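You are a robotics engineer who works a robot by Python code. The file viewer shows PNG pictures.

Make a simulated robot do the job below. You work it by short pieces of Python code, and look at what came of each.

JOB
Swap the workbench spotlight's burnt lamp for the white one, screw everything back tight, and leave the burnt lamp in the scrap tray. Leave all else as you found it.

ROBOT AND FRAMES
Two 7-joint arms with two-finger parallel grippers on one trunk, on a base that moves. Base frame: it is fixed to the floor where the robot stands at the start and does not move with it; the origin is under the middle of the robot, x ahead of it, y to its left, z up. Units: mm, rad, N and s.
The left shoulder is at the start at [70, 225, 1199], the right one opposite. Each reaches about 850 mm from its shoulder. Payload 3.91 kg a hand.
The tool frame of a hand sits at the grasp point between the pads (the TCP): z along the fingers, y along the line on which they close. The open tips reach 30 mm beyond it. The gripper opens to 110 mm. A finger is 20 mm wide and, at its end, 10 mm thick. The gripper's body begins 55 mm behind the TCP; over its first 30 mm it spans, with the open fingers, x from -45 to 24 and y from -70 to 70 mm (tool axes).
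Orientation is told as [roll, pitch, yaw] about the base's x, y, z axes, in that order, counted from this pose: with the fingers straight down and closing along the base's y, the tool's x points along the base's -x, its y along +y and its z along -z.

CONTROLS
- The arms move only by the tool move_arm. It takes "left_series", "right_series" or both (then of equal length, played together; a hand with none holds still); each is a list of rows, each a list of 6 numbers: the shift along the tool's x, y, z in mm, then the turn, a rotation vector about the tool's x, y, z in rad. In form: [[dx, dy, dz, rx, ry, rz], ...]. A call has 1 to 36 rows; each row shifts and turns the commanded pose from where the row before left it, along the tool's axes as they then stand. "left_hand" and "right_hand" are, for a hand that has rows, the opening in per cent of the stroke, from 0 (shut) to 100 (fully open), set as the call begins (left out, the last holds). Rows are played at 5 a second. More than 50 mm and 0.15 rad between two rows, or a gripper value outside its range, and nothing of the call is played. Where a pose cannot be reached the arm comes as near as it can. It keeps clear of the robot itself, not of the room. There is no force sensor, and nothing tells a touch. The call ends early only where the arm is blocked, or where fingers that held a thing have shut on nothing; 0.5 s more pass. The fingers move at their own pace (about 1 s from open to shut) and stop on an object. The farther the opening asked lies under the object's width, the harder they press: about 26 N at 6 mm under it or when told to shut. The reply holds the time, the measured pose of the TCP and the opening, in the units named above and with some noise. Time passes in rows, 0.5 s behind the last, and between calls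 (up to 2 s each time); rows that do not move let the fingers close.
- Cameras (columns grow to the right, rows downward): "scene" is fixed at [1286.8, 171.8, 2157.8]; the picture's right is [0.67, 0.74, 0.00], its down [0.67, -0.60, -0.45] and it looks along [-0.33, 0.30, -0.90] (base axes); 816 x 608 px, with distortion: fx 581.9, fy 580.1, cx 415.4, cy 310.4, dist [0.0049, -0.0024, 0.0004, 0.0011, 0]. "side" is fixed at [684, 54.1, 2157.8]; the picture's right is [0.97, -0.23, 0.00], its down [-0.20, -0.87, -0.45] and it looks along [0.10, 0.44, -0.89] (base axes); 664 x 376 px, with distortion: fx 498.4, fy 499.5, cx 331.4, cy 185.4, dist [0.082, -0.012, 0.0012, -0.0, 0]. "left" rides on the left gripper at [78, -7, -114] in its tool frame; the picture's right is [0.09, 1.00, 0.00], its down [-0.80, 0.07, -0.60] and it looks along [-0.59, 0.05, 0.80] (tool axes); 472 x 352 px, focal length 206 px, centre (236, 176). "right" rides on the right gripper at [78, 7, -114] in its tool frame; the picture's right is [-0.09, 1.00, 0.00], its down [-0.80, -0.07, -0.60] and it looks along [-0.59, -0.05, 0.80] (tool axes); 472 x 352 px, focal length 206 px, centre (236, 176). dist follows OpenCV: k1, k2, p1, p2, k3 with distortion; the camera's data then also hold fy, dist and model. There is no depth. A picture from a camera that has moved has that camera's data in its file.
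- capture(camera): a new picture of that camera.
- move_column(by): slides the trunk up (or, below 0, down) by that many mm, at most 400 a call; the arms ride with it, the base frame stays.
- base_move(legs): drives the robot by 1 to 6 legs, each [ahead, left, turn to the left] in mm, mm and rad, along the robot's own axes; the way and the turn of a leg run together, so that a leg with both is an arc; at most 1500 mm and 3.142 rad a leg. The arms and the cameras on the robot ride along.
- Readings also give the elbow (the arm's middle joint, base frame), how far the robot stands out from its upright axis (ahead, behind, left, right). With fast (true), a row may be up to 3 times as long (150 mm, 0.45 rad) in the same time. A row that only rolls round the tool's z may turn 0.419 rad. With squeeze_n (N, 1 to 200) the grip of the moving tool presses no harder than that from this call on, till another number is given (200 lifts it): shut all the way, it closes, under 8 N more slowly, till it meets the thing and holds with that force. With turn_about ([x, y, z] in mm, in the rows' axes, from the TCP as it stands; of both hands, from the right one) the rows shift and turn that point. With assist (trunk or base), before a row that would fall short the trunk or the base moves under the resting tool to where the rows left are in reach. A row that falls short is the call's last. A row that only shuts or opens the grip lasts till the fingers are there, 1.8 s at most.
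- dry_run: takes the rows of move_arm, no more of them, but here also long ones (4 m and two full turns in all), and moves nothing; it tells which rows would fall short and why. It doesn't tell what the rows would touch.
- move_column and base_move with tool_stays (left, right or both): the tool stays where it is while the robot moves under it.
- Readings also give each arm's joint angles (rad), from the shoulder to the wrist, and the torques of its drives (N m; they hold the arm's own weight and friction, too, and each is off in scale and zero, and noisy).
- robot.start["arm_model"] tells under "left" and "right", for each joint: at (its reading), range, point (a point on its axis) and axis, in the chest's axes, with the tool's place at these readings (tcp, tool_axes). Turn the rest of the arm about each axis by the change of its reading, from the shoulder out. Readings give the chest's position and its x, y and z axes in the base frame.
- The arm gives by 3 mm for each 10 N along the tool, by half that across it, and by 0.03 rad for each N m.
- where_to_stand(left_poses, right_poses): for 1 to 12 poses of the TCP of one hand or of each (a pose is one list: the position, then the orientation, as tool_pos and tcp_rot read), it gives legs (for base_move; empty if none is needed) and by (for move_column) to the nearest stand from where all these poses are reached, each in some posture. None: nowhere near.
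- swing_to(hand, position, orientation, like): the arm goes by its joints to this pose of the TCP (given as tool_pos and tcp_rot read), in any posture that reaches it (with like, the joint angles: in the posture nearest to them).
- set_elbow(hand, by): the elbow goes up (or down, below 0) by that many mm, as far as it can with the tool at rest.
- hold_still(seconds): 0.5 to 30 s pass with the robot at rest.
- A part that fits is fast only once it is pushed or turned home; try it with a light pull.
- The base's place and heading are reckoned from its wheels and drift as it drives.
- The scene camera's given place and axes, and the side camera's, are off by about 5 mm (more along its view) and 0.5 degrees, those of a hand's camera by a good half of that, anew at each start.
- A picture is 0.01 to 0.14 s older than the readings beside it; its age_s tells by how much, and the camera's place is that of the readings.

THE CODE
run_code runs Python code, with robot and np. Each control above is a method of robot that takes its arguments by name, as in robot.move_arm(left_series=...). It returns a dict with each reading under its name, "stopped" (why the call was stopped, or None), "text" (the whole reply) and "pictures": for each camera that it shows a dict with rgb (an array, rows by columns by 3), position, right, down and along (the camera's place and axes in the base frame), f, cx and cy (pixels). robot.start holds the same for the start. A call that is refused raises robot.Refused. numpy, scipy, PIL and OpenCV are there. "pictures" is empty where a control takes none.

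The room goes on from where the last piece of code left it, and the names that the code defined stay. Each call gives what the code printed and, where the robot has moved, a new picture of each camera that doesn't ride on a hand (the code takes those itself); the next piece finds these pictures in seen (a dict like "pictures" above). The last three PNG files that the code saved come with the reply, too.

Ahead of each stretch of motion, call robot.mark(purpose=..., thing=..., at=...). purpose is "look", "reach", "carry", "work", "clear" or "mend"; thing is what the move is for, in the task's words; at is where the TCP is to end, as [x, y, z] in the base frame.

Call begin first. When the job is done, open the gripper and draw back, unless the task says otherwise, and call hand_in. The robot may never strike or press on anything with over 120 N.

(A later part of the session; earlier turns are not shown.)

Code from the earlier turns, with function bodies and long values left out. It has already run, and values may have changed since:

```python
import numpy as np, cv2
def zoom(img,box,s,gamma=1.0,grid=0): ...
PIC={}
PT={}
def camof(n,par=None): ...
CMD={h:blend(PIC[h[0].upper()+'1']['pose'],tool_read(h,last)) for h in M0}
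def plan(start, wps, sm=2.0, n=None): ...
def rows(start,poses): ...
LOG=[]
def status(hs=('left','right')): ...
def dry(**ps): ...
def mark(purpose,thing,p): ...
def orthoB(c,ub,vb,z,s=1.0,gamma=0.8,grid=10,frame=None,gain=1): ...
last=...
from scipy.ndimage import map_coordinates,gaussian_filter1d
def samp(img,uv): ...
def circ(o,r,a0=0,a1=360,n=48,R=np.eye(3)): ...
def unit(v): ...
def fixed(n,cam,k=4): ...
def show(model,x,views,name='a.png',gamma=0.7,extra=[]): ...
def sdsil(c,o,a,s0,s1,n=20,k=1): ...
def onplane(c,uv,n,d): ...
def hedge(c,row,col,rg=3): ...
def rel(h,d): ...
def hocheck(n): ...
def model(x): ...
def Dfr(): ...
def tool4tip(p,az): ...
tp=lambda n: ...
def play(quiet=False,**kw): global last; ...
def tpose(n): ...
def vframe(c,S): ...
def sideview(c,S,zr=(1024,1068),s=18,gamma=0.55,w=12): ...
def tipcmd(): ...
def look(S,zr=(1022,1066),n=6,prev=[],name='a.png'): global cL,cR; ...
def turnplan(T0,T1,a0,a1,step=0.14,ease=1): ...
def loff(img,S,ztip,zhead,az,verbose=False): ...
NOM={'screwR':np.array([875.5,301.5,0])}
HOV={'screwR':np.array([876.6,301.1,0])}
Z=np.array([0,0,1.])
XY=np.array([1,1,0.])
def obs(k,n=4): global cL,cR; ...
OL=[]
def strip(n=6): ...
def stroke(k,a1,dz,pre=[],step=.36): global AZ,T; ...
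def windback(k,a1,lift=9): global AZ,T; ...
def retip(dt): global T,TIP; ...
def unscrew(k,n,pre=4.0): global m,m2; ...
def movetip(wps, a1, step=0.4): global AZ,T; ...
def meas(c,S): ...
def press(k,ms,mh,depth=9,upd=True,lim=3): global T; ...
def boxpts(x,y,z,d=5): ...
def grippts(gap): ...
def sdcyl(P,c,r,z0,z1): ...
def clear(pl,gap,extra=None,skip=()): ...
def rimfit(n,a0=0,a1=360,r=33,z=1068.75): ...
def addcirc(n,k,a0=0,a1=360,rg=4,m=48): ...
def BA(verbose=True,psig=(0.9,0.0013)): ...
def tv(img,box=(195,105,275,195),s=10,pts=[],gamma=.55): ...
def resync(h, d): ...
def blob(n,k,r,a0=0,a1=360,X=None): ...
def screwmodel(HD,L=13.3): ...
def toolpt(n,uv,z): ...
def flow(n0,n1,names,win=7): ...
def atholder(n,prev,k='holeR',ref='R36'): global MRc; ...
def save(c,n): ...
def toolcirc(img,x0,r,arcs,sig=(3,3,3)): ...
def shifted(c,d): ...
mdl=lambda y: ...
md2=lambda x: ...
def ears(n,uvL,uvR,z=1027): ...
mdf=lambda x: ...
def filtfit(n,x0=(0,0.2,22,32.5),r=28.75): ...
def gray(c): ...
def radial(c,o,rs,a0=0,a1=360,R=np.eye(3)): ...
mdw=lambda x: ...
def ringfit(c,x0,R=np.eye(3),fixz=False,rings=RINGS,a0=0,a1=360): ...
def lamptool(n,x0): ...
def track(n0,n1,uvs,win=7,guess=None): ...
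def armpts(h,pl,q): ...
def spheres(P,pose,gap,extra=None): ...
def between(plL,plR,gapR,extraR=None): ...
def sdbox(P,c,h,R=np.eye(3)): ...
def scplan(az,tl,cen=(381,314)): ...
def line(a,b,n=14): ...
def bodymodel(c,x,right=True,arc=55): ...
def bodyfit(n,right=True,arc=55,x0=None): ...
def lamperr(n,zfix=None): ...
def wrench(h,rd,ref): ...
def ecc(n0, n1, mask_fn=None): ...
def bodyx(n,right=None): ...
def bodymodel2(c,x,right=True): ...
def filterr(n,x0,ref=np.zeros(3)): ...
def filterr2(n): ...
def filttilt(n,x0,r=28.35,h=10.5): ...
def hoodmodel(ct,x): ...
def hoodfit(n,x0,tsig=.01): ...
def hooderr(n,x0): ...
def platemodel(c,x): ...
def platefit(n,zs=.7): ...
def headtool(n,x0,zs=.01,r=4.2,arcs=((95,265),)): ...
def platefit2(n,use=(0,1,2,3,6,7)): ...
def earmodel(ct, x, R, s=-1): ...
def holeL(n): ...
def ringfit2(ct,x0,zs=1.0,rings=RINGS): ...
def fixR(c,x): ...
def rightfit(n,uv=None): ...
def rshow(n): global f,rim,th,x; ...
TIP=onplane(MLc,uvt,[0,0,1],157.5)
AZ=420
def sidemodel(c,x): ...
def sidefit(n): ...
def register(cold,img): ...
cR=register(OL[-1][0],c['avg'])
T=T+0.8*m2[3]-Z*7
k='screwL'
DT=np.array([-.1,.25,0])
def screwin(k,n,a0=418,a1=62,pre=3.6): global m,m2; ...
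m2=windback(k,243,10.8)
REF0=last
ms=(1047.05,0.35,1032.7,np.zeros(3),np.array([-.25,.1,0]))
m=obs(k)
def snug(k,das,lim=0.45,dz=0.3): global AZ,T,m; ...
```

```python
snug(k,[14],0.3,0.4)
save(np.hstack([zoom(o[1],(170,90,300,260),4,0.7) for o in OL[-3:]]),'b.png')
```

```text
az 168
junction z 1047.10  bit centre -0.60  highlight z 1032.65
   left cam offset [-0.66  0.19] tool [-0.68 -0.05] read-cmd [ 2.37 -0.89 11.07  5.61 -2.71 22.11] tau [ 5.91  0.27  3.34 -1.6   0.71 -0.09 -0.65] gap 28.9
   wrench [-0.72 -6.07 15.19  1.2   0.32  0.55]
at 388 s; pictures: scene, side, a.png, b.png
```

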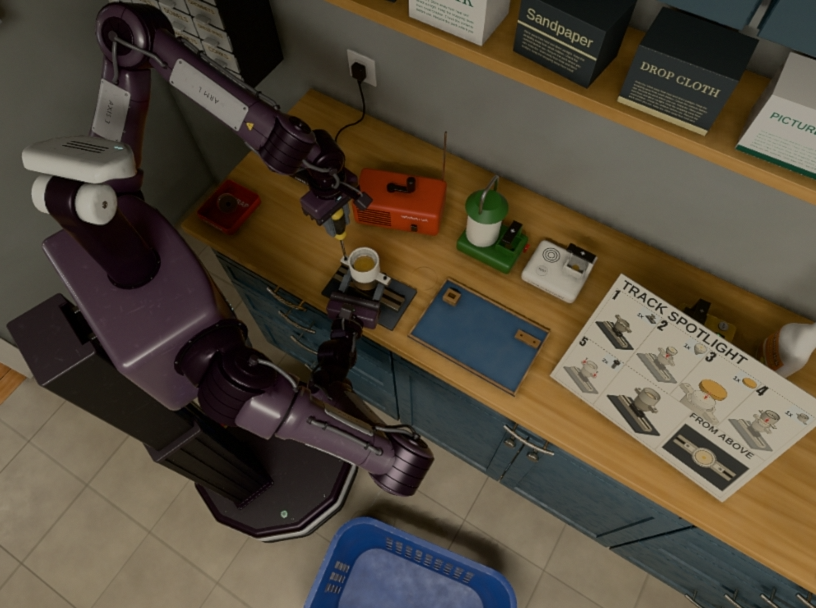

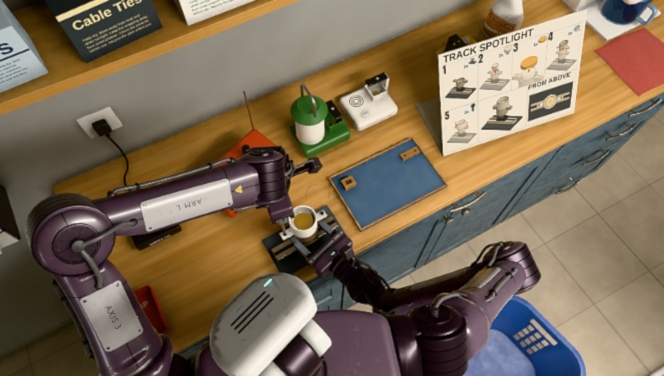

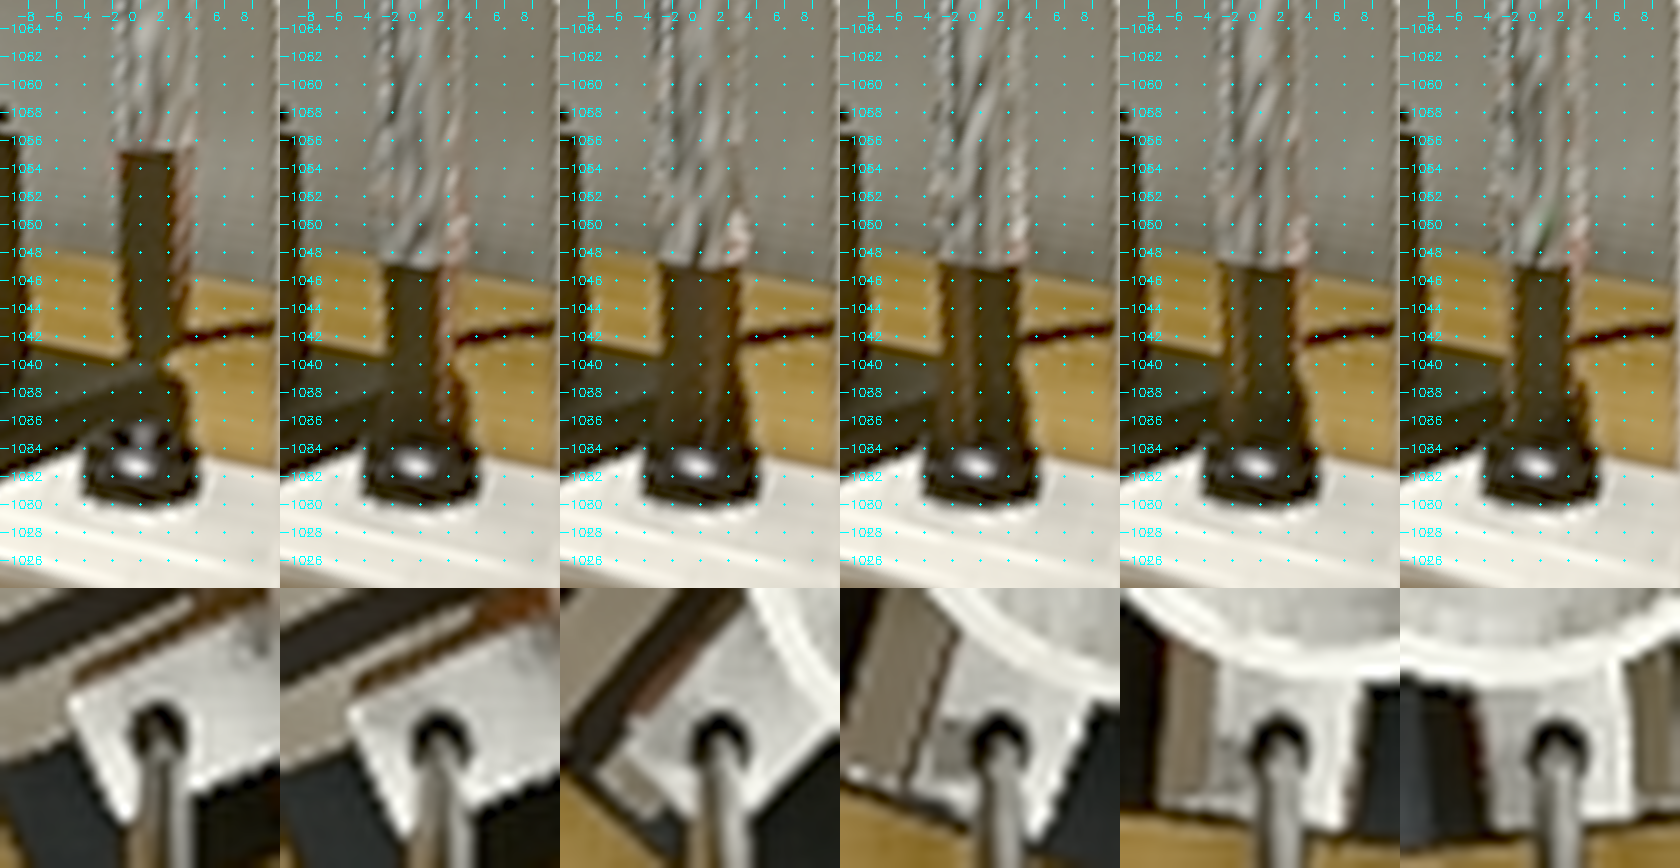

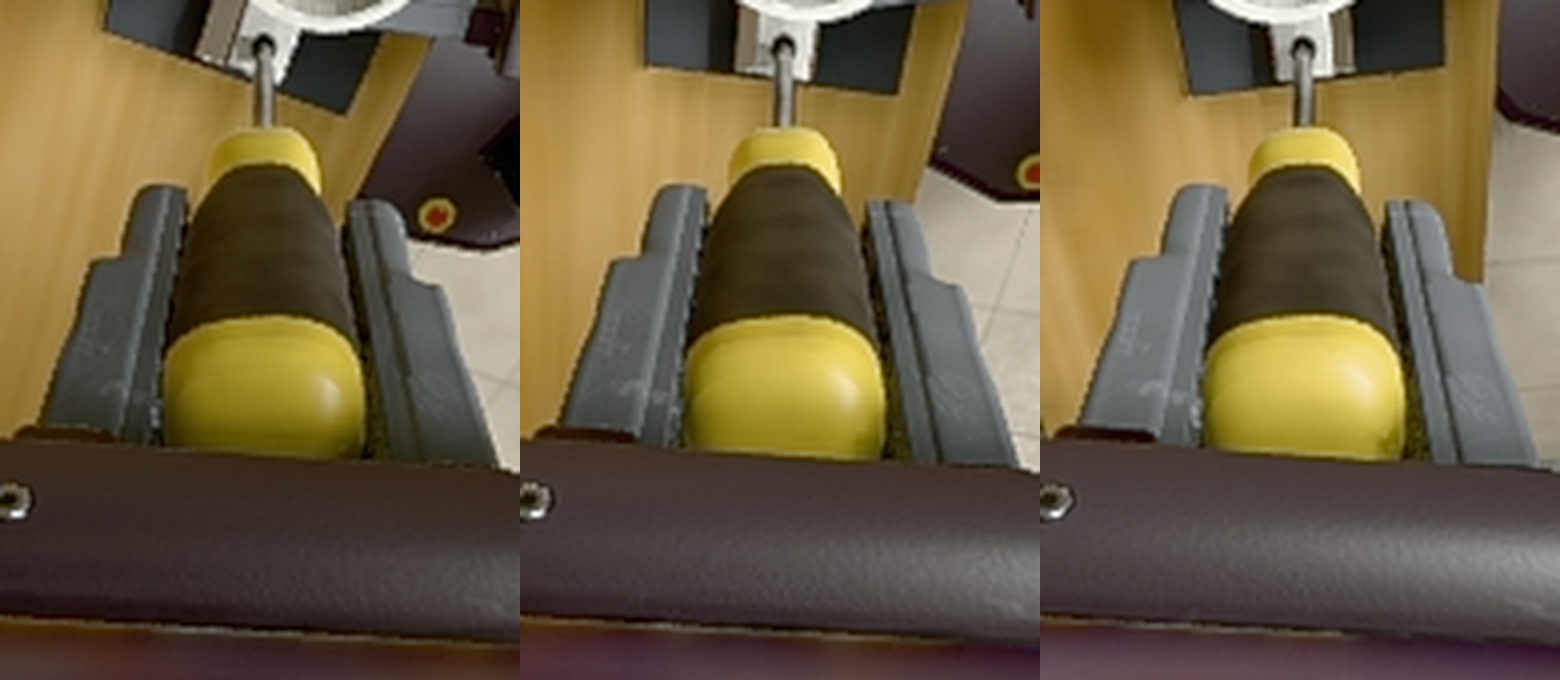

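```python
def headz(c,S,xr=(-2.5,2.5)):
    s=20;zr=(1018,1043);im=orthoB(c,(-8,8),zr,0,s,1.0,0,vframe(c,S)).astype(float).mean(2)
    zs=np.arange(zr[1],zr[0],-1/s);xs=np.arange(-8,8,1/s)
    col=im[:,(xs>xr[0])&(xs<xr[1])].mean(1)
    bg=col[(zs>1041.3)].mean();i=np.argmax(col<(bg+25)/2);zt=np.interp((bg+25)/2,[col[i],col[i-1]],[zs[i],zs[i-1]])
    g=gaussian_filter1d(col,8,order=1);mm=(zs>1020)&(zs<1024);w=np.clip(-g[mm]-.3*np.abs(g[mm]).max(),0,None);ze=(zs[mm]*w).sum()/w.sum()
    return zt,ze
cs=[(85,camof('R15')),(85,PIC['R17']['c']),(85,PIC['R18']['c']),(180,PIC['R19']['c']),(420,PIC['R20']['c']),(420,PIC['R21']['c'])]+[(a,OL[i][0]) for a,i in((780,0),(780,1),(1140,2),(1140,3),(1500,4),(1500,5),(1860,6),(1860,7),(2220,8),(2220,9))]
for a,c_ in cs:
    print(a,np.round([headz(c_,PT['screwR'],xr) for xr in((-3.9,-3.0),(2.6,3.4),(-1.5,1.5))],2).ravel())
save(np.hstack([sideview(c_,PT['screwR'],(1020,1052),20,w=7) for a,c_ in cs[:7]]),'a.png')
print([ (round(l[1]['time'],1) if 'time' in l[1] else 0,l[1]['left_joint torques'][6]) for l in LOG[18:50]])
```

```text
85 [1034.3  1021.31 1034.95 1021.89 1035.47 1021.61]
85 [1035.46 1021.91 1035.03 1022.53 1042.42 1022.25]
85 [1035.3  1021.92 1035.26 1022.53 1042.46 1022.24]
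180 [1035.5  1021.91 1035.35 1022.52 1041.87 1022.24]
420 [1036.05 1021.91 1036.42 1022.52 1041.14 1022.24]
420 [1042.6  1021.92 1035.77 1022.52 1042.02 1022.24]
780 [1036.81 1021.94 1036.86 1022.52 1041.36 1022.23]
780 [1039.23 1021.93 1036.72 1022.52 1041.31 1022.24]
1140 [1037.62 1021.92 1037.51 1022.52 1041.   1022.23]
1140 [1037.63 1021.92 1037.69 1022.52 1040.36 1022.23]
1500 [1038.37 1021.94 1038.49 1022.52 1041.11 1022.24]
1500 [1038.48 1021.92 1039.55 1022.52 1040.52 1022.24]
1860 [1039.25 1021.93 1039.18 1022.52 1041.39 1022.24]
1860 [1032.76 1021.95 1039.13 1022.52 1038.04 1022.23]
2220 [1039.34 1021.91 1038.84 1022.52 1041.13 1022.24]
2220 [1039.49 1021.93 1038.55 1022.52 1039.93 1022.24]
[(0, 0.0), (0, -0.08), (0, -0.03), (0, -0.03), (0, -0.02), (0, -0.01), (0, -0.02), (0, -0.04), (0, -0.05), (0, -0.01), (0, -0.06), (0, -0.06), (0, 0.0), (0, -0.02), (0, -0.03), (0, -0.05), (0, -0.01), (0, -0.01), (0, -0.03), (0, -0.01), (0, -0.03), (0, -0.11), (0, -0.07), (0, -0.06), (0, -0.07), (0, -0.02), (0, -0.01), (0, -0.1), (0, -0.04), (0, -0.06), (0, -0.03), (0, -0.07)]
at 388 s; pictures: a.png
```

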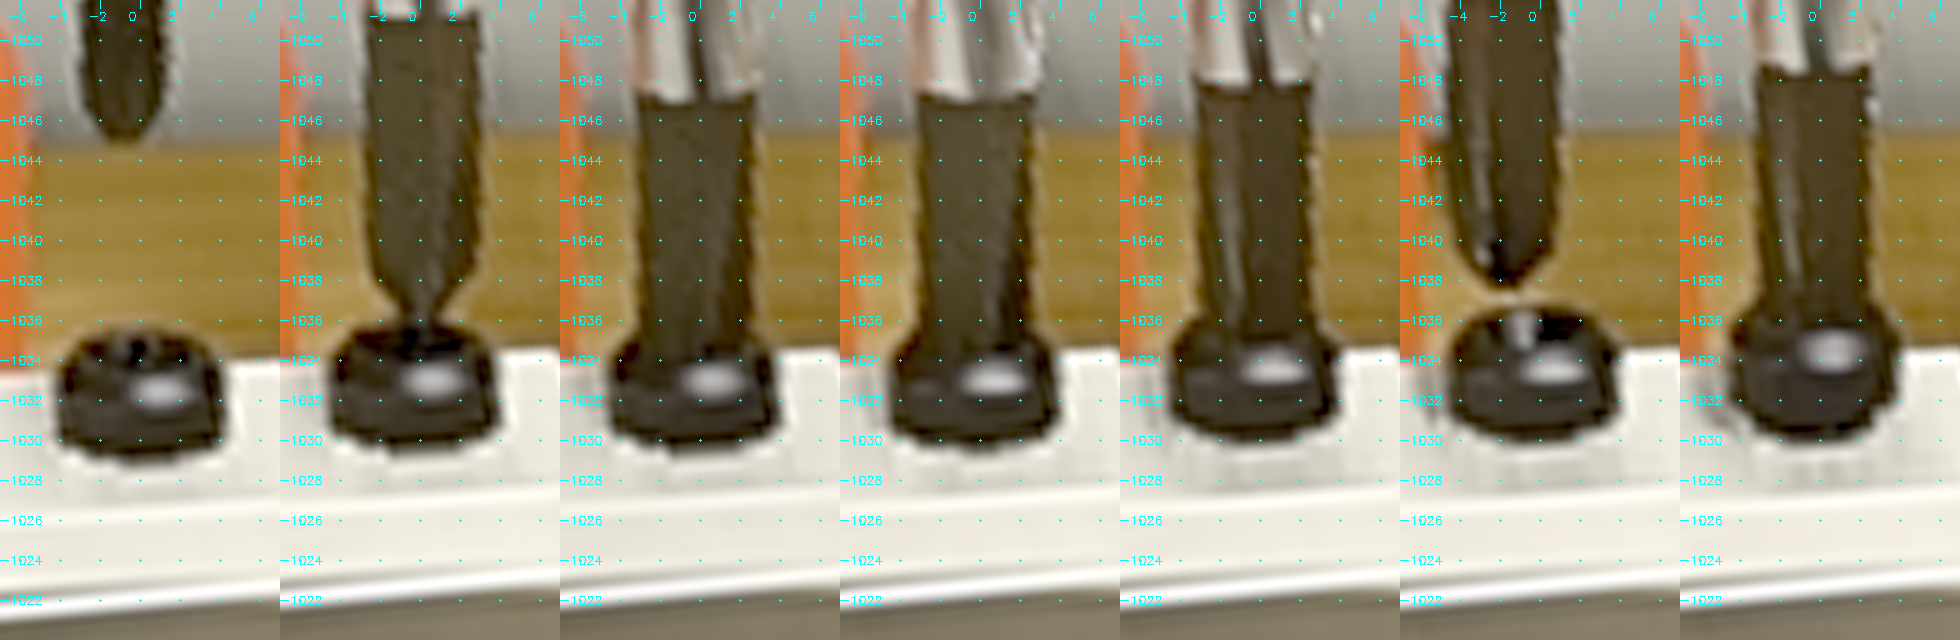

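```python
k='screwR'
T1=np.array([874.5,299.2,1040.5])
Tk,AZk=T.copy(),AZ
pre=[tool4tip(T+Z*3,AZ+1.5),tool4tip(T+Z*9,AZ+2),tool4tip(T+Z*16,AZ+2)]
T=T+Z*16;AZ=AZ+2
pl=pre+movetip([(T*XY+Z*1083,18),(T1*XY+Z*1083,28),(T1,12)],420)
T,AZ=Tk,AZk
print(np.array([p+R@TIP for p,R in pl]).round());d=dry(left=pl)
r_=np.array(rows(CMD['left'],pl));print(np.linalg.norm(r_[:,3:],axis=1).round(2))
print(between(pl,[CMD['right']]*len(pl),65))
```

```text
[[ 768.  296. 1023.]
 [ 768.  296. 1029.]
 [ 768.  296. 1036.]
 [ 768.  296. 1040.]
 [ 768.  296. 1051.]
 [ 768.  296. 1067.]
 [ 777.  296. 1078.]
 [ 796.  297. 1083.]
 [ 821.  298. 1083.]
 [ 847.  298. 1083.]
 [ 866.  299. 1080.]
 [ 874.  299. 1072.]
 [ 874.  299. 1062.]
 [ 874.  299. 1051.]
 [ 874.  299. 1043.]
 [ 874.  299. 1040.]]
dry 16 every row is in reach
[0.03 0.01 0.   0.11 0.38 0.38 0.38 0.38 0.38 0.38 0.38 0.38 0.38 0.38 0.38 0.11]
between [17. 22. 29. 33. 44. 59. 70. 74. 80. 73. 70. 62. 51. 40. 33. 30.]
ik err 0.0 0.0 qL end [ 2.24 -0.11 -1.88  1.36 -1.34  0.74  2.83] qR min/max [ 0.4   0.94 -1.6   2.09  0.82 -0.1  -2.56] [ 0.44  0.94 -1.55  2.09  0.84 -0.09 -2.55]
right arm links {'body': 66, 'hood': 67, 'ears': 86, 'track': 87, 'plate': 67, 'bench': 53, 'tray': 108}
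None
at 388 s; pictures: scene, side
```

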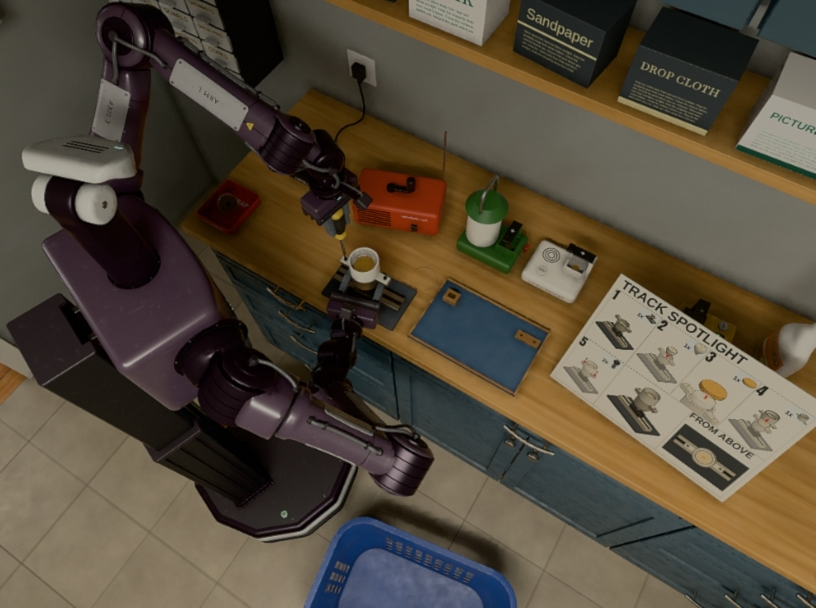

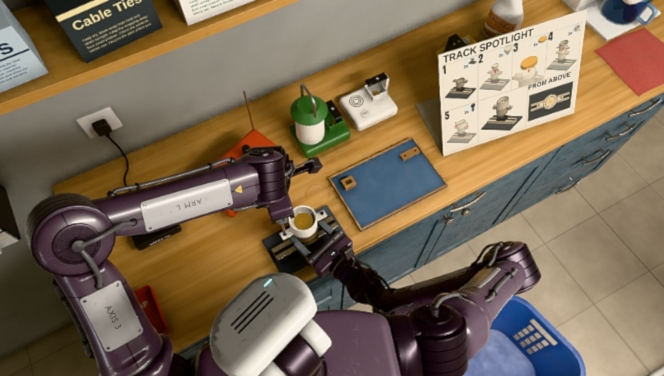

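```python
T1=np.array([874.5,299.2,1041.5])
T=T+Z*16;AZ=AZ+2
pl=pre+movetip([(T*XY+Z*1086,18),(T1*XY+Z*1086,28),(T1,12)],420)
mark('reach','right screw',pl[-1][0])
try: play(left=pl)
except robot.Refused as ex:
    print(ex);play(left=pl,fast=True)
T=T1;AZ=420
m2=obs(k);strip(2);meas(cR,PT['screwL'])
```

```text
row 5 steps farther than a row can; nothing moved
left cmd [ 874.45  299.13 1199.01] read-cmd [ 3.01 -0.13  3.79 -2.22  1.25 -3.18] gap 28.9 
   q [ 2.31 -0.13 -1.94  1.37 -1.26  0.82  2.87] tau [10.32  4.51  6.7  -4.21  0.08  0.02 -0.11] elbow [ 579.  241. 1493.] chest z 1298.4
   [' [2.793, -0.175]']
junction z 1061.85  bit centre 1.80  highlight z 1037.15
   left cam offset [-1.46  1.18] tool [-0.3   1.86] read-cmd [ 3.01 -0.13  3.79 -2.22  1.25 -3.18] tau [10.32  4.51  6.7  -4.21  0.08  0.02 -0.11] gap 28.9
junction z 1049.35  bit centre 1.95  highlight z 1032.60
at 392 s; pictures: scene, side, a.png
```

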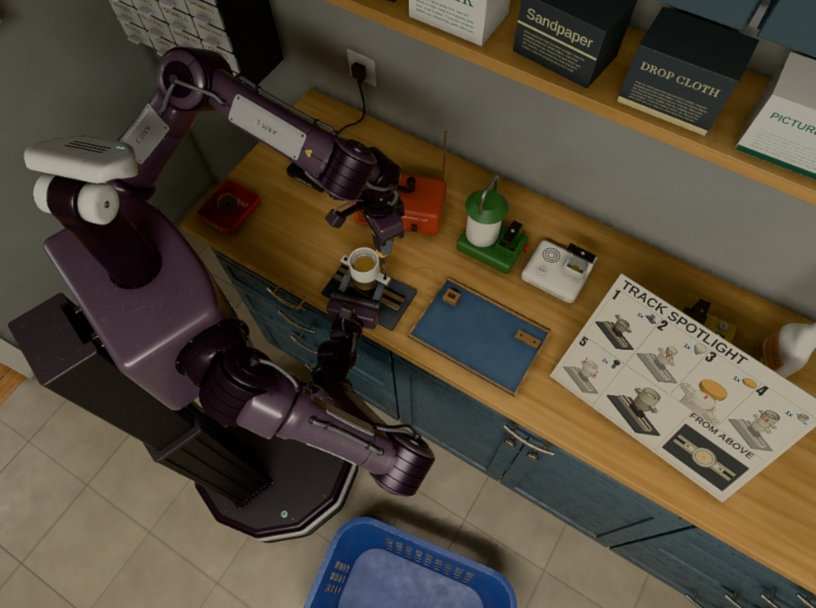

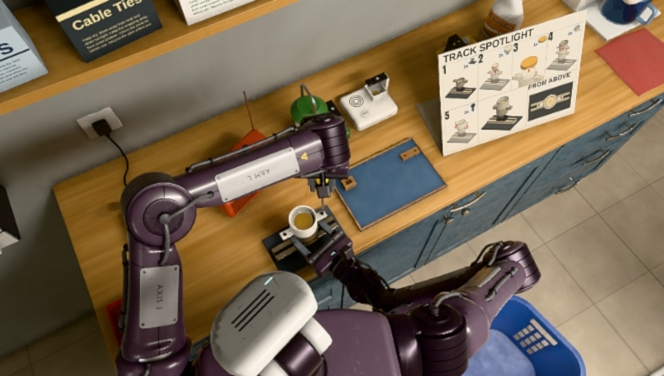

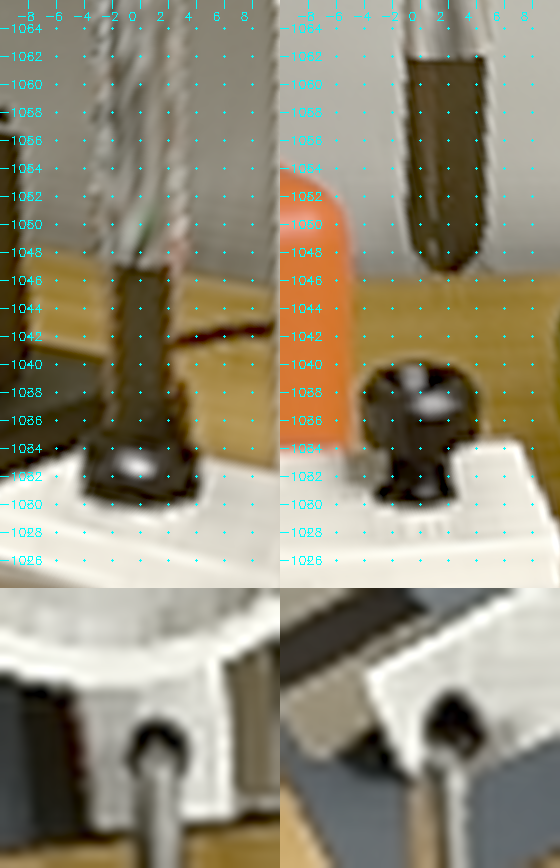

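```python
T=T+np.array([-1.4,0.85,-4.8])
play(left=plan(CMD['left'],[tool4tip(T,AZ)+(5,)],sm=1),quiet=True)
m2=obs(k);print(T);REF0=last;HOV[k]=T*XY
m=(1051.35,0.05,1037.1,np.zeros(3),DT)
if np.linalg.norm(m2[3])<1.4:
    pl=press(k,m,m2,m2[0]-m[0]+3.3)
    mark('work','right screw',pl[-1][0])
    play(left=pl,quiet=True);m3=obs(k);print(T,wrench('left',last,REF0))
strip(3)
```

```text
junction z 1057.80  bit centre 0.85  highlight z 1037.20
   left cam offset [-0.79  0.88] tool [-0.37  1.12] read-cmd [ 3.47  0.44  3.09 -5.82  1.03 -6.15] tau [10.36  4.99  7.09 -3.73  0.19 -0.12 -0.03] gap 28.9
[ 873.1   300.05 1036.7 ]
correction [-0.71  0.68]
junction z 1052.20  bit centre -0.05  highlight z 1037.25
   left cam offset [-0.14  0.22] tool [-0.12  0.24] read-cmd [ 3.06 -0.84  8.54 -2.36 -0.99  3.84] tau [ 8.36  3.22  4.16 -3.04  0.19 -0.41 -0.1 ] gap 28.9
[ 872.39  300.73 1026.95] [-1.51 -3.9   8.19  0.39 -0.34  0.07]
at 394 s; pictures: scene, side, a.png
```

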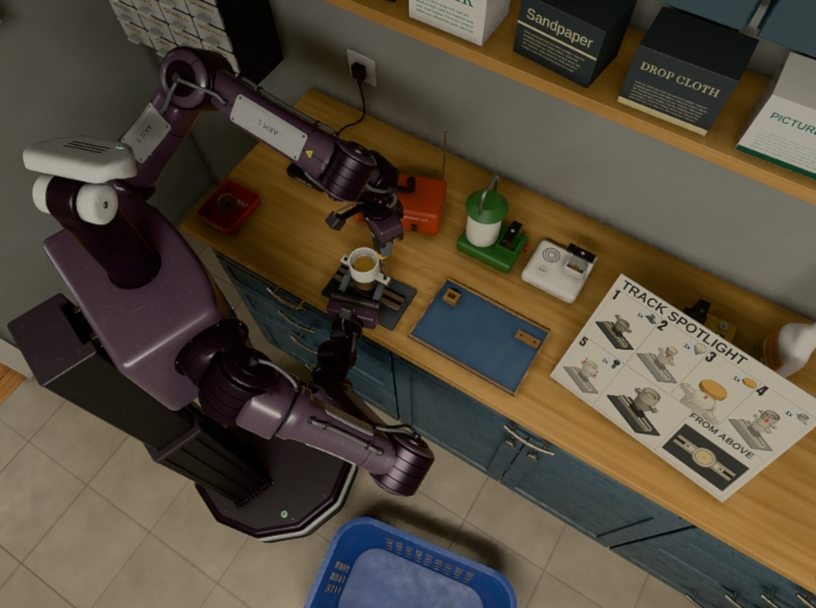

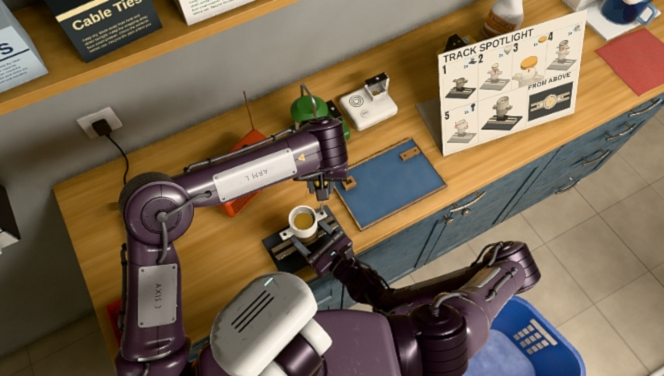

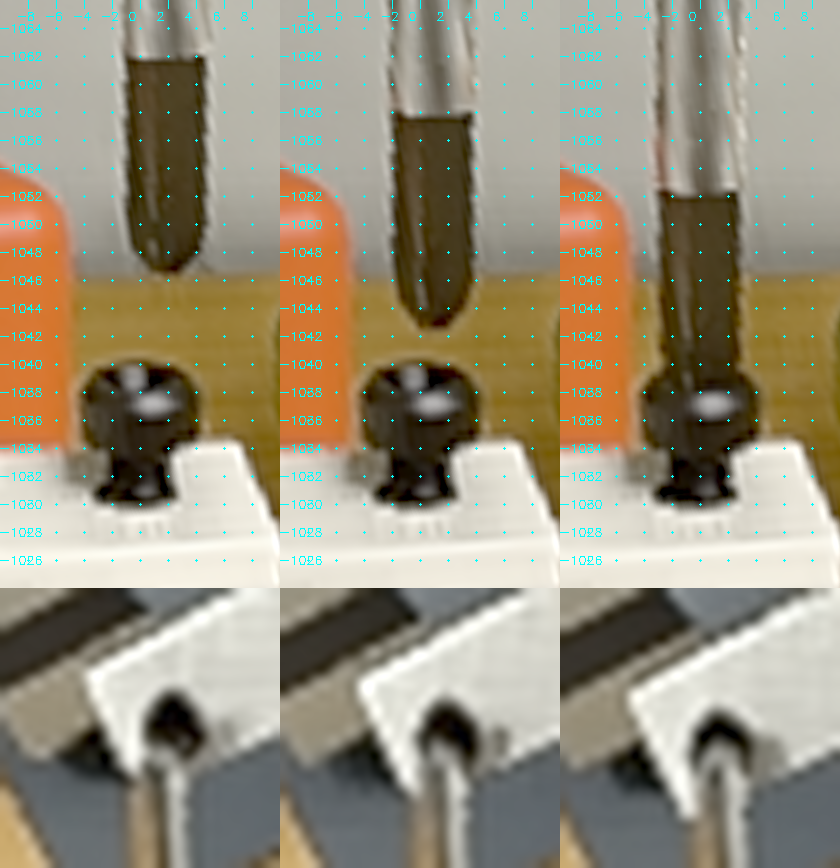

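```python
NOM[k]=T*XY+[0.3,0.1,0]
dry(left=turnplan(T,T,420,62,.36))
Tn=T-Z*.3;pre=turnplan(T,Tn,420,360,0.2);T=Tn;AZ=360
m=stroke(k,62,-0.9,pre);strip(3);status(('left',))
```

```text
dry 19 every row is in reach
turned
junction z 1050.55  bit centre 0.05  highlight z 1036.00
   left cam offset [-0.06  0.28] tool [-0.22  0.18] read-cmd [ 2.73  0.01  9.54 -4.44  3.47 -3.09] tau [ 7.58  4.46  1.07 -3.85  0.22 -0.93 -0.09] gap 28.9
left cmd [ 872.64  300.76 1183.26] read-cmd [ 2.73  0.01  9.54 -4.44  3.47 -3.09] gap 28.9 
   q [ 2.61 -0.24 -2.34  1.54 -0.43  1.03 -2.86] tau [ 7.58  4.46  1.07 -3.85  0.22 -0.93 -0.09] elbow [ 585.  170. 1541.] chest z 1299.3
at 399 s; pictures: scene, side, a.png
```

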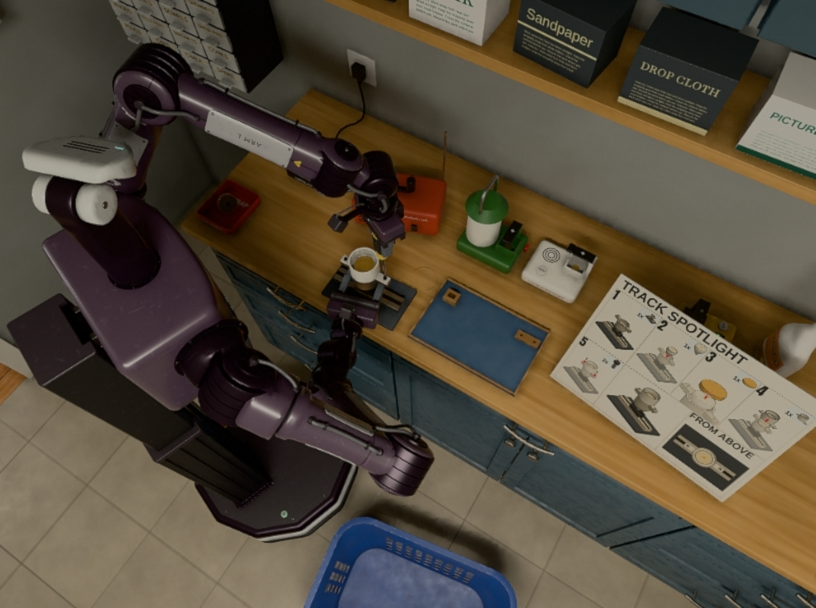

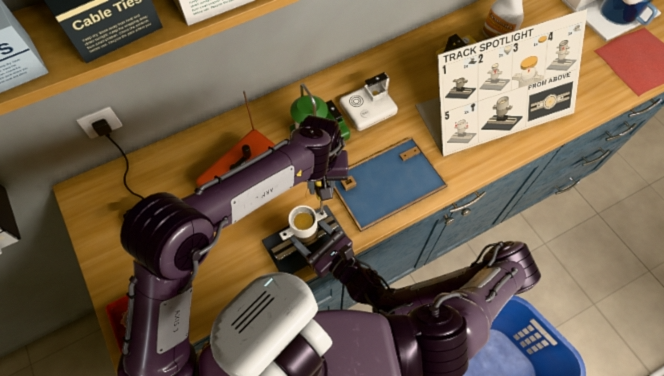

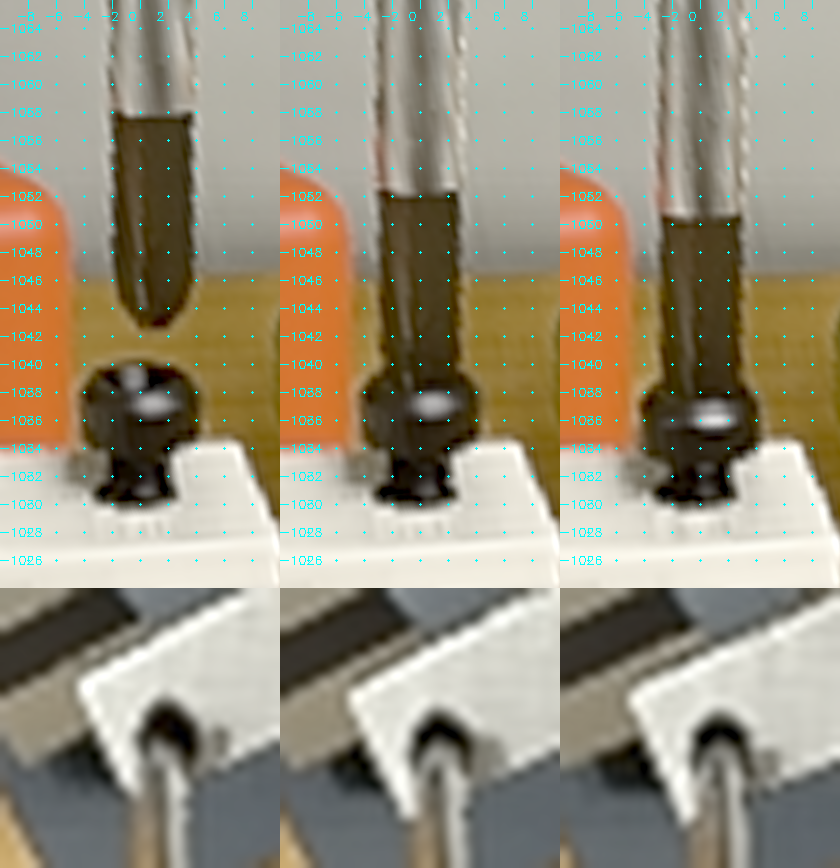

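```python
NOM[k]=NOM[k]+[-0.2,-0.3,0]
screwin(k,3,423,62,3.8);status(('left',))
```

```text
wound back
junction z 1056.15  bit centre -0.70  highlight z 1036.00
   left cam offset [0.58 0.41] tool [-0.63 -0.33] read-cmd [ 3.33 -1.2   5.44 -2.7   4.71 -3.57] tau [10.75  4.24  7.03 -3.78  0.2   0.01 -0.12] gap 28.9
correction [0.77 0.2 ]
turned
junction z 1049.70  bit centre -0.00  highlight z 1035.55
   left cam offset [-0.22  0.22] tool [-0.09  0.3 ] read-cmd [ 2.73  0.68  8.14 -6.32 -0.08  1.95] tau [ 8.14  5.09  0.87 -4.26  0.07 -0.26 -0.1 ] gap 28.9
T [ 872.49  300.53 1024.85]
wound back
junction z 1056.50  bit centre -0.30  highlight z 1035.55
   left cam offset [ 0.23 -0.16] tool [ 0.04 -0.28] read-cmd [ 3.33  0.35  6.24 -4.52  1.15 -1.53] tau [10.38  4.84  7.26 -4.    0.08 -0.09 -0.06] gap 28.9
correction [ 0.31 -0.35]
turned
junction z 1048.85  bit centre -0.05  highlight z 1034.40
   left cam offset [-0.12  0.39] tool [-0.29  0.29] read-cmd [ 2.71 -0.77  8.74 -4.09 -0.13  2.94] tau [ 7.26  4.42  1.53 -3.74  0.3  -0.32 -0.1 ] gap 28.9
T [ 872.49  300.53 1022.75]
wound back
junction z 1054.50  bit centre 0.40  highlight z 1034.40
   left cam offset [-0.35 -0.18] tool [0.32 0.23] read-cmd [ 2.46  0.22  5.94 -5.43 -0.63 -0.5 ] tau [10.51  4.48  6.7  -3.98  0.21 -0.02 -0.09] gap 28.9
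correction [-0.39 -0.36]
turned
junction z 1048.15  bit centre -0.05  highlight z 1033.95
   left cam offset [-0.46 -0.39] tool [0.56 0.22] read-cmd [ 2.03  0.79  9.39 -4.61 -3.25  1.97] tau [ 7.16  5.23  1.08 -3.91  0.1  -0.57 -0.06] gap 28.9
T [ 872.49  300.53 1021.8 ]
left cmd [ 872.44  300.46 1179.31] read-cmd [ 2.03  0.79  9.39 -4.61 -3.25  1.97] gap 28.9 
   q [ 2.61 -0.24 -2.34  1.55 -0.42  1.02 -2.86] tau [ 7.16  5.23  1.08 -3.91  0.1  -0.57 -0.06] elbow [ 581.  173. 1540.] chest z 1298.7
at 426 s; pictures: scene, side, a.png
```

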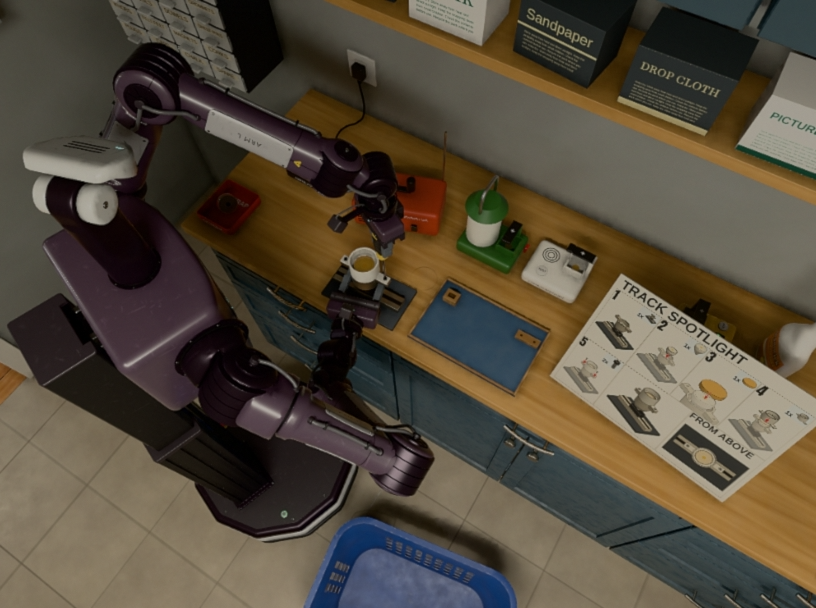

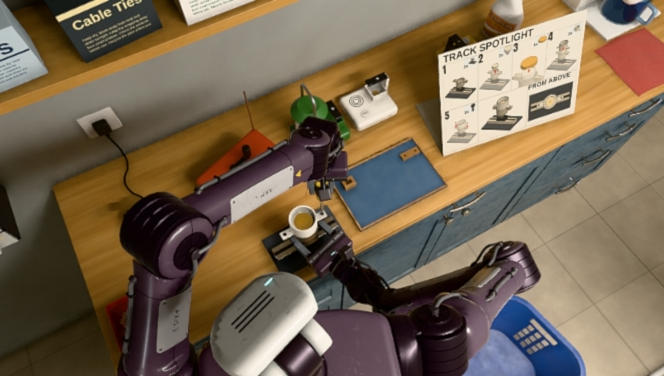

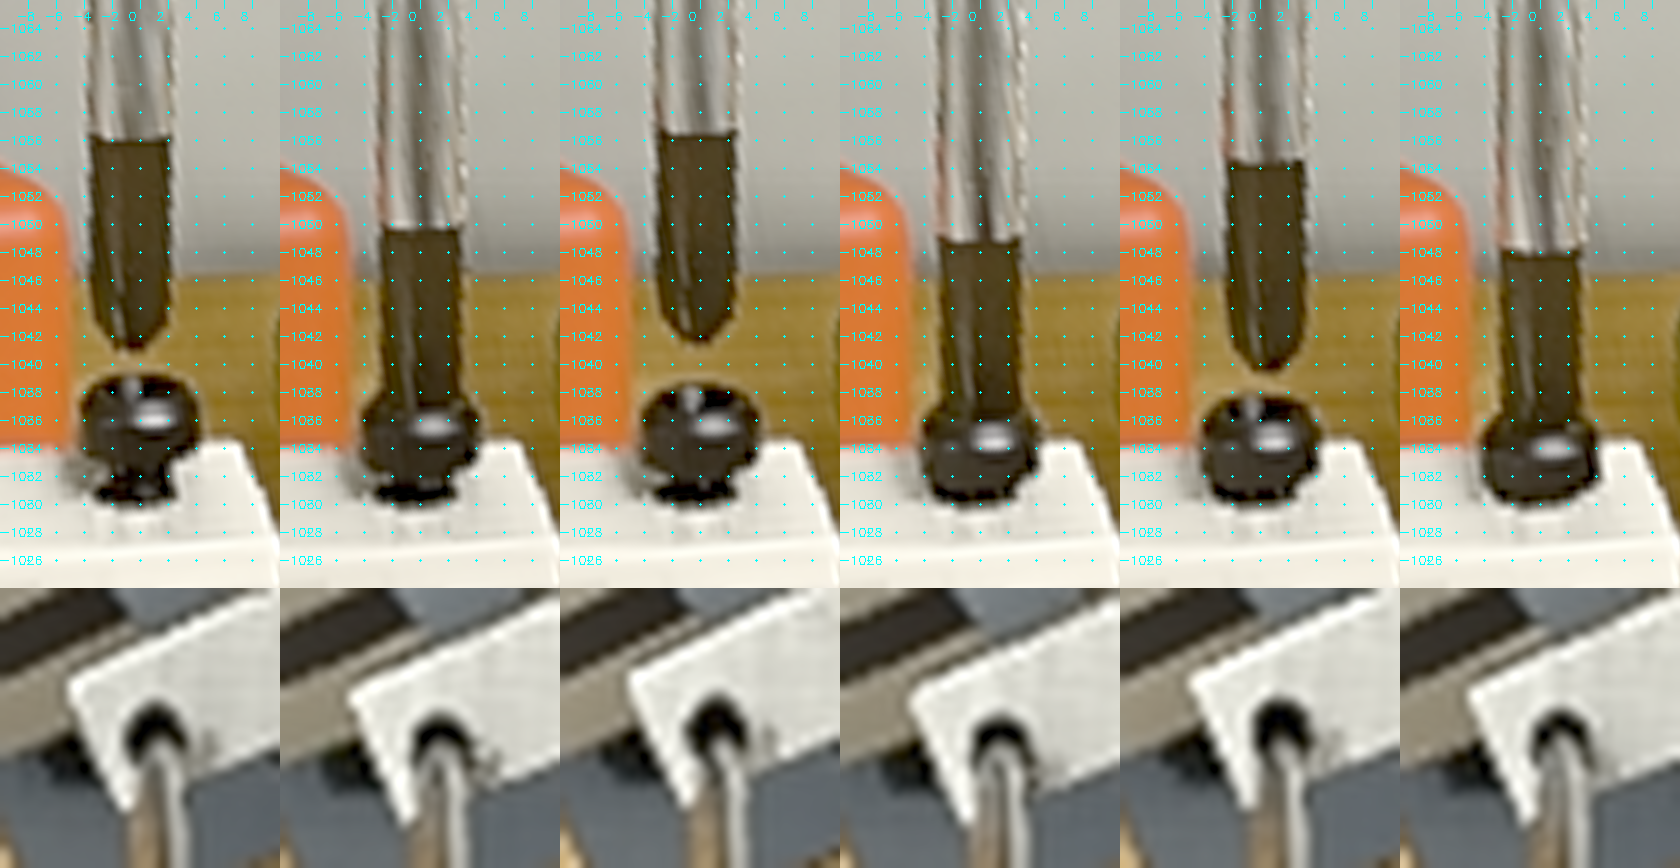

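```python
screwin(k,1,423,62,4.3);status(('left',))
```

```text
wound back
junction z 1055.05  bit centre -0.85  highlight z 1033.90
   left cam offset [0.41 0.14] tool [-0.31 -0.3 ] read-cmd [ 1.06  0.66  6.79 -4.08 -0.2  -0.52] tau [10.82  4.3   6.67 -4.03  0.03  0.04 -0.07] gap 28.9
correction [ 0.73 -0.08]
turned
junction z 1047.35  bit centre -0.05  highlight z 1032.80
   left cam offset [0.09 0.53] tool [-0.51  0.17] read-cmd [ 2.09 -0.07 11.99 -6.79 -0.99  8.96] tau [ 7.62  4.69  1.22 -3.54  0.14 -0.54 -0.11] gap 28.9
T [ 872.49  300.53 1019.1 ]
left cmd [ 872.44  300.46 1176.61] read-cmd [ 2.09 -0.07 11.99 -6.79 -0.99  8.96] gap 28.9 
   q [ 2.61 -0.24 -2.35  1.55 -0.4   1.02 -2.84] tau [ 7.62  4.69  1.22 -3.54  0.14 -0.54 -0.11] elbow [ 581.  170. 1540.] chest z 1298.6
at 435 s; pictures: scene, side, a.png
```

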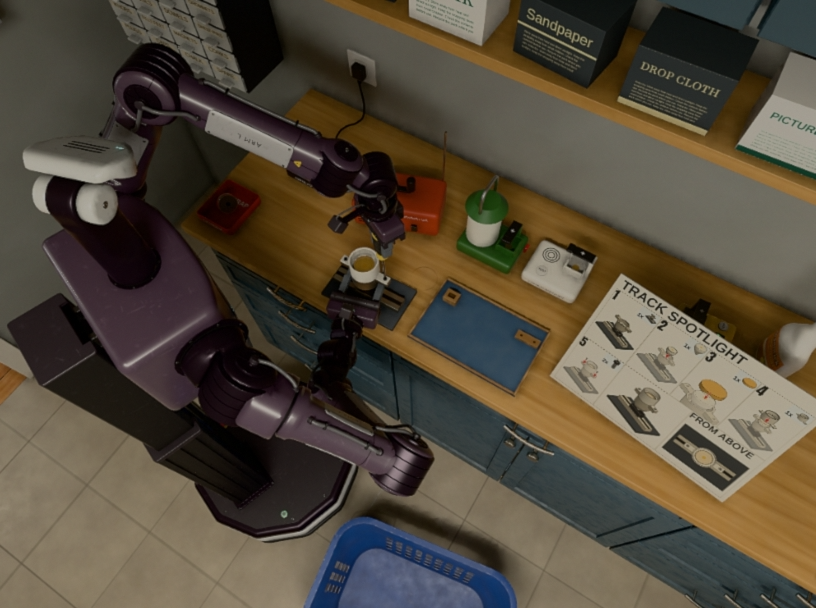

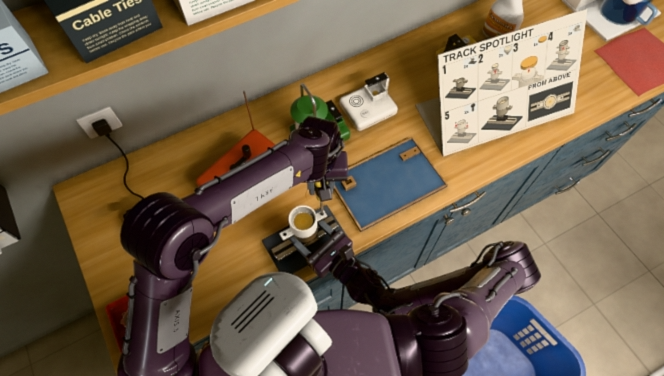

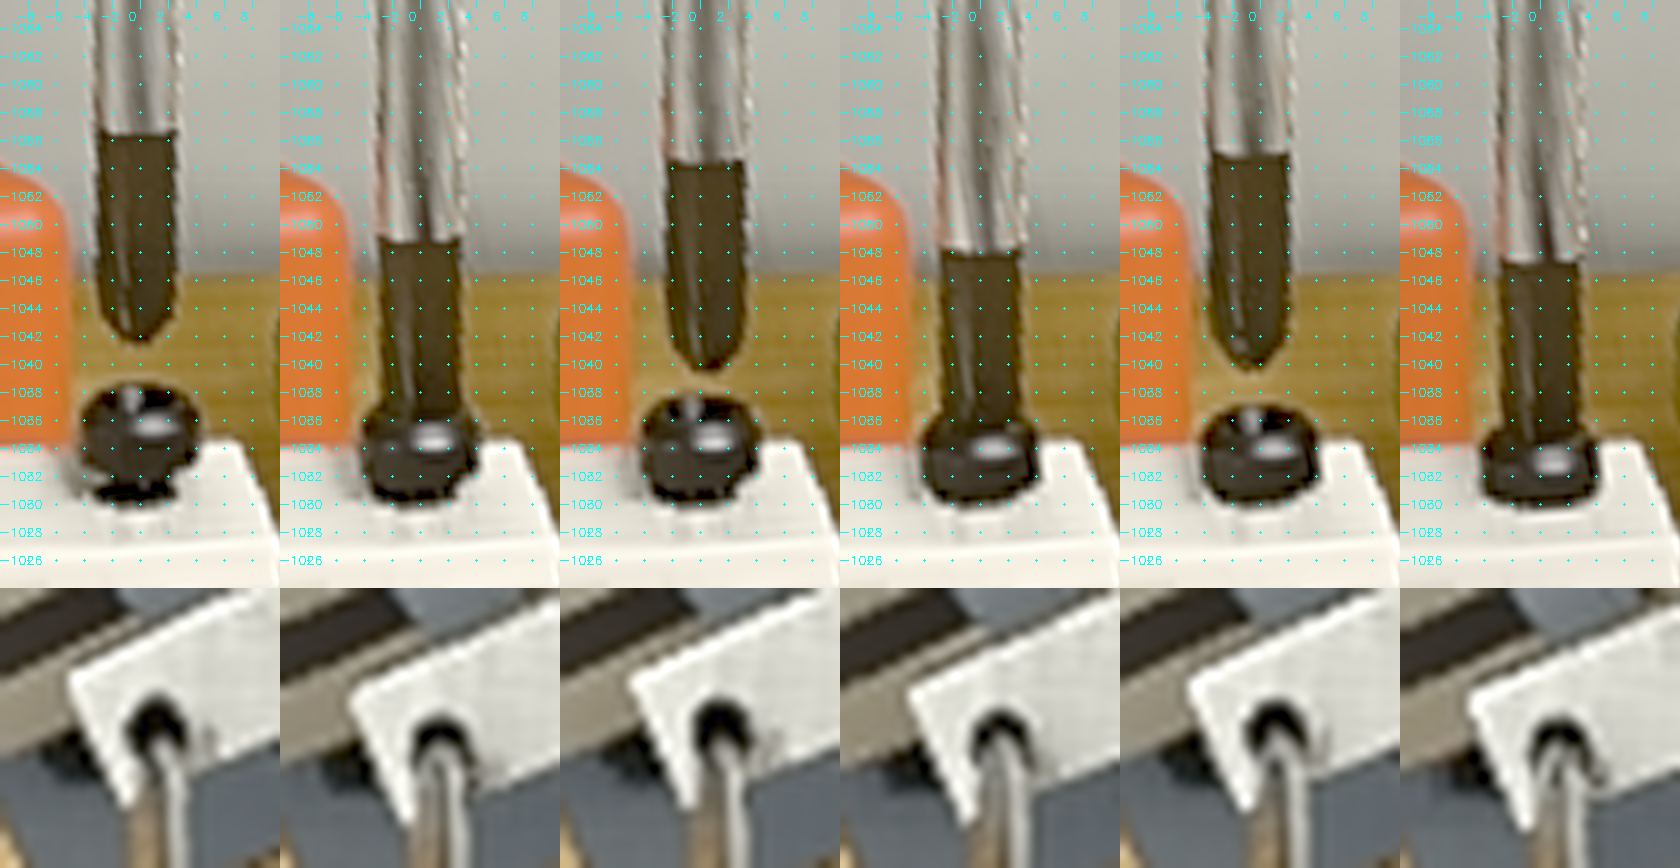

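```python
HOV[k]=HOV[k]+[-0.5,-0.4,0]
m2=windback(k,243,9.5);REF0=last
ms=(1047.3,-0.05,1032.8,np.zeros(3),np.array([-.2,.2,0]))
play(left=press(k,ms,m2,m2[0]-ms[0]+4.6,upd=False,lim=2.5),quiet=True);m=obs(k);print(wrench('left',last,REF0))
if m[0]<1047.8: snug(k,[42],0.3,1.2)
else: strip()
```

```text
wound back
junction z 1052.95  bit centre 0.10  highlight z 1032.75
   left cam offset [-0.38 -0.76] tool [-0.85  0.01] read-cmd [ 0.97  1.21  6.89 -3.08 -0.65  4.04] tau [10.39  4.28  7.23 -4.1   0.08 -0.2  -0.06] gap 28.9
correction [-0.27 -0.51]
junction z 1047.30  bit centre -0.10  highlight z 1032.75
   left cam offset [-0.16 -0.24] tool [-0.29 -0.03] read-cmd [ 2.77  0.54 12.64 -2.16  3.38  2.07] tau [ 7.74  2.48  4.04 -2.64  0.4  -0.4  -0.11] gap 28.9
[-1.98 -3.71 10.95  0.52 -0.07  0.06]
az 201
junction z 1047.30  bit centre -1.15  highlight z 1032.75
   left cam offset [-0.66 -0.2 ] tool [-0.69 -0.05] read-cmd [ 2.62  0.2  13.74 -0.34 -1.79 11.09] tau [ 7.32  2.99  3.46 -2.05  0.51 -0.43 -0.32] gap 28.9
   wrench [-1.26 -5.72 12.35  0.94  0.2   0.29]
at 441 s; pictures: scene, side, a.png
```

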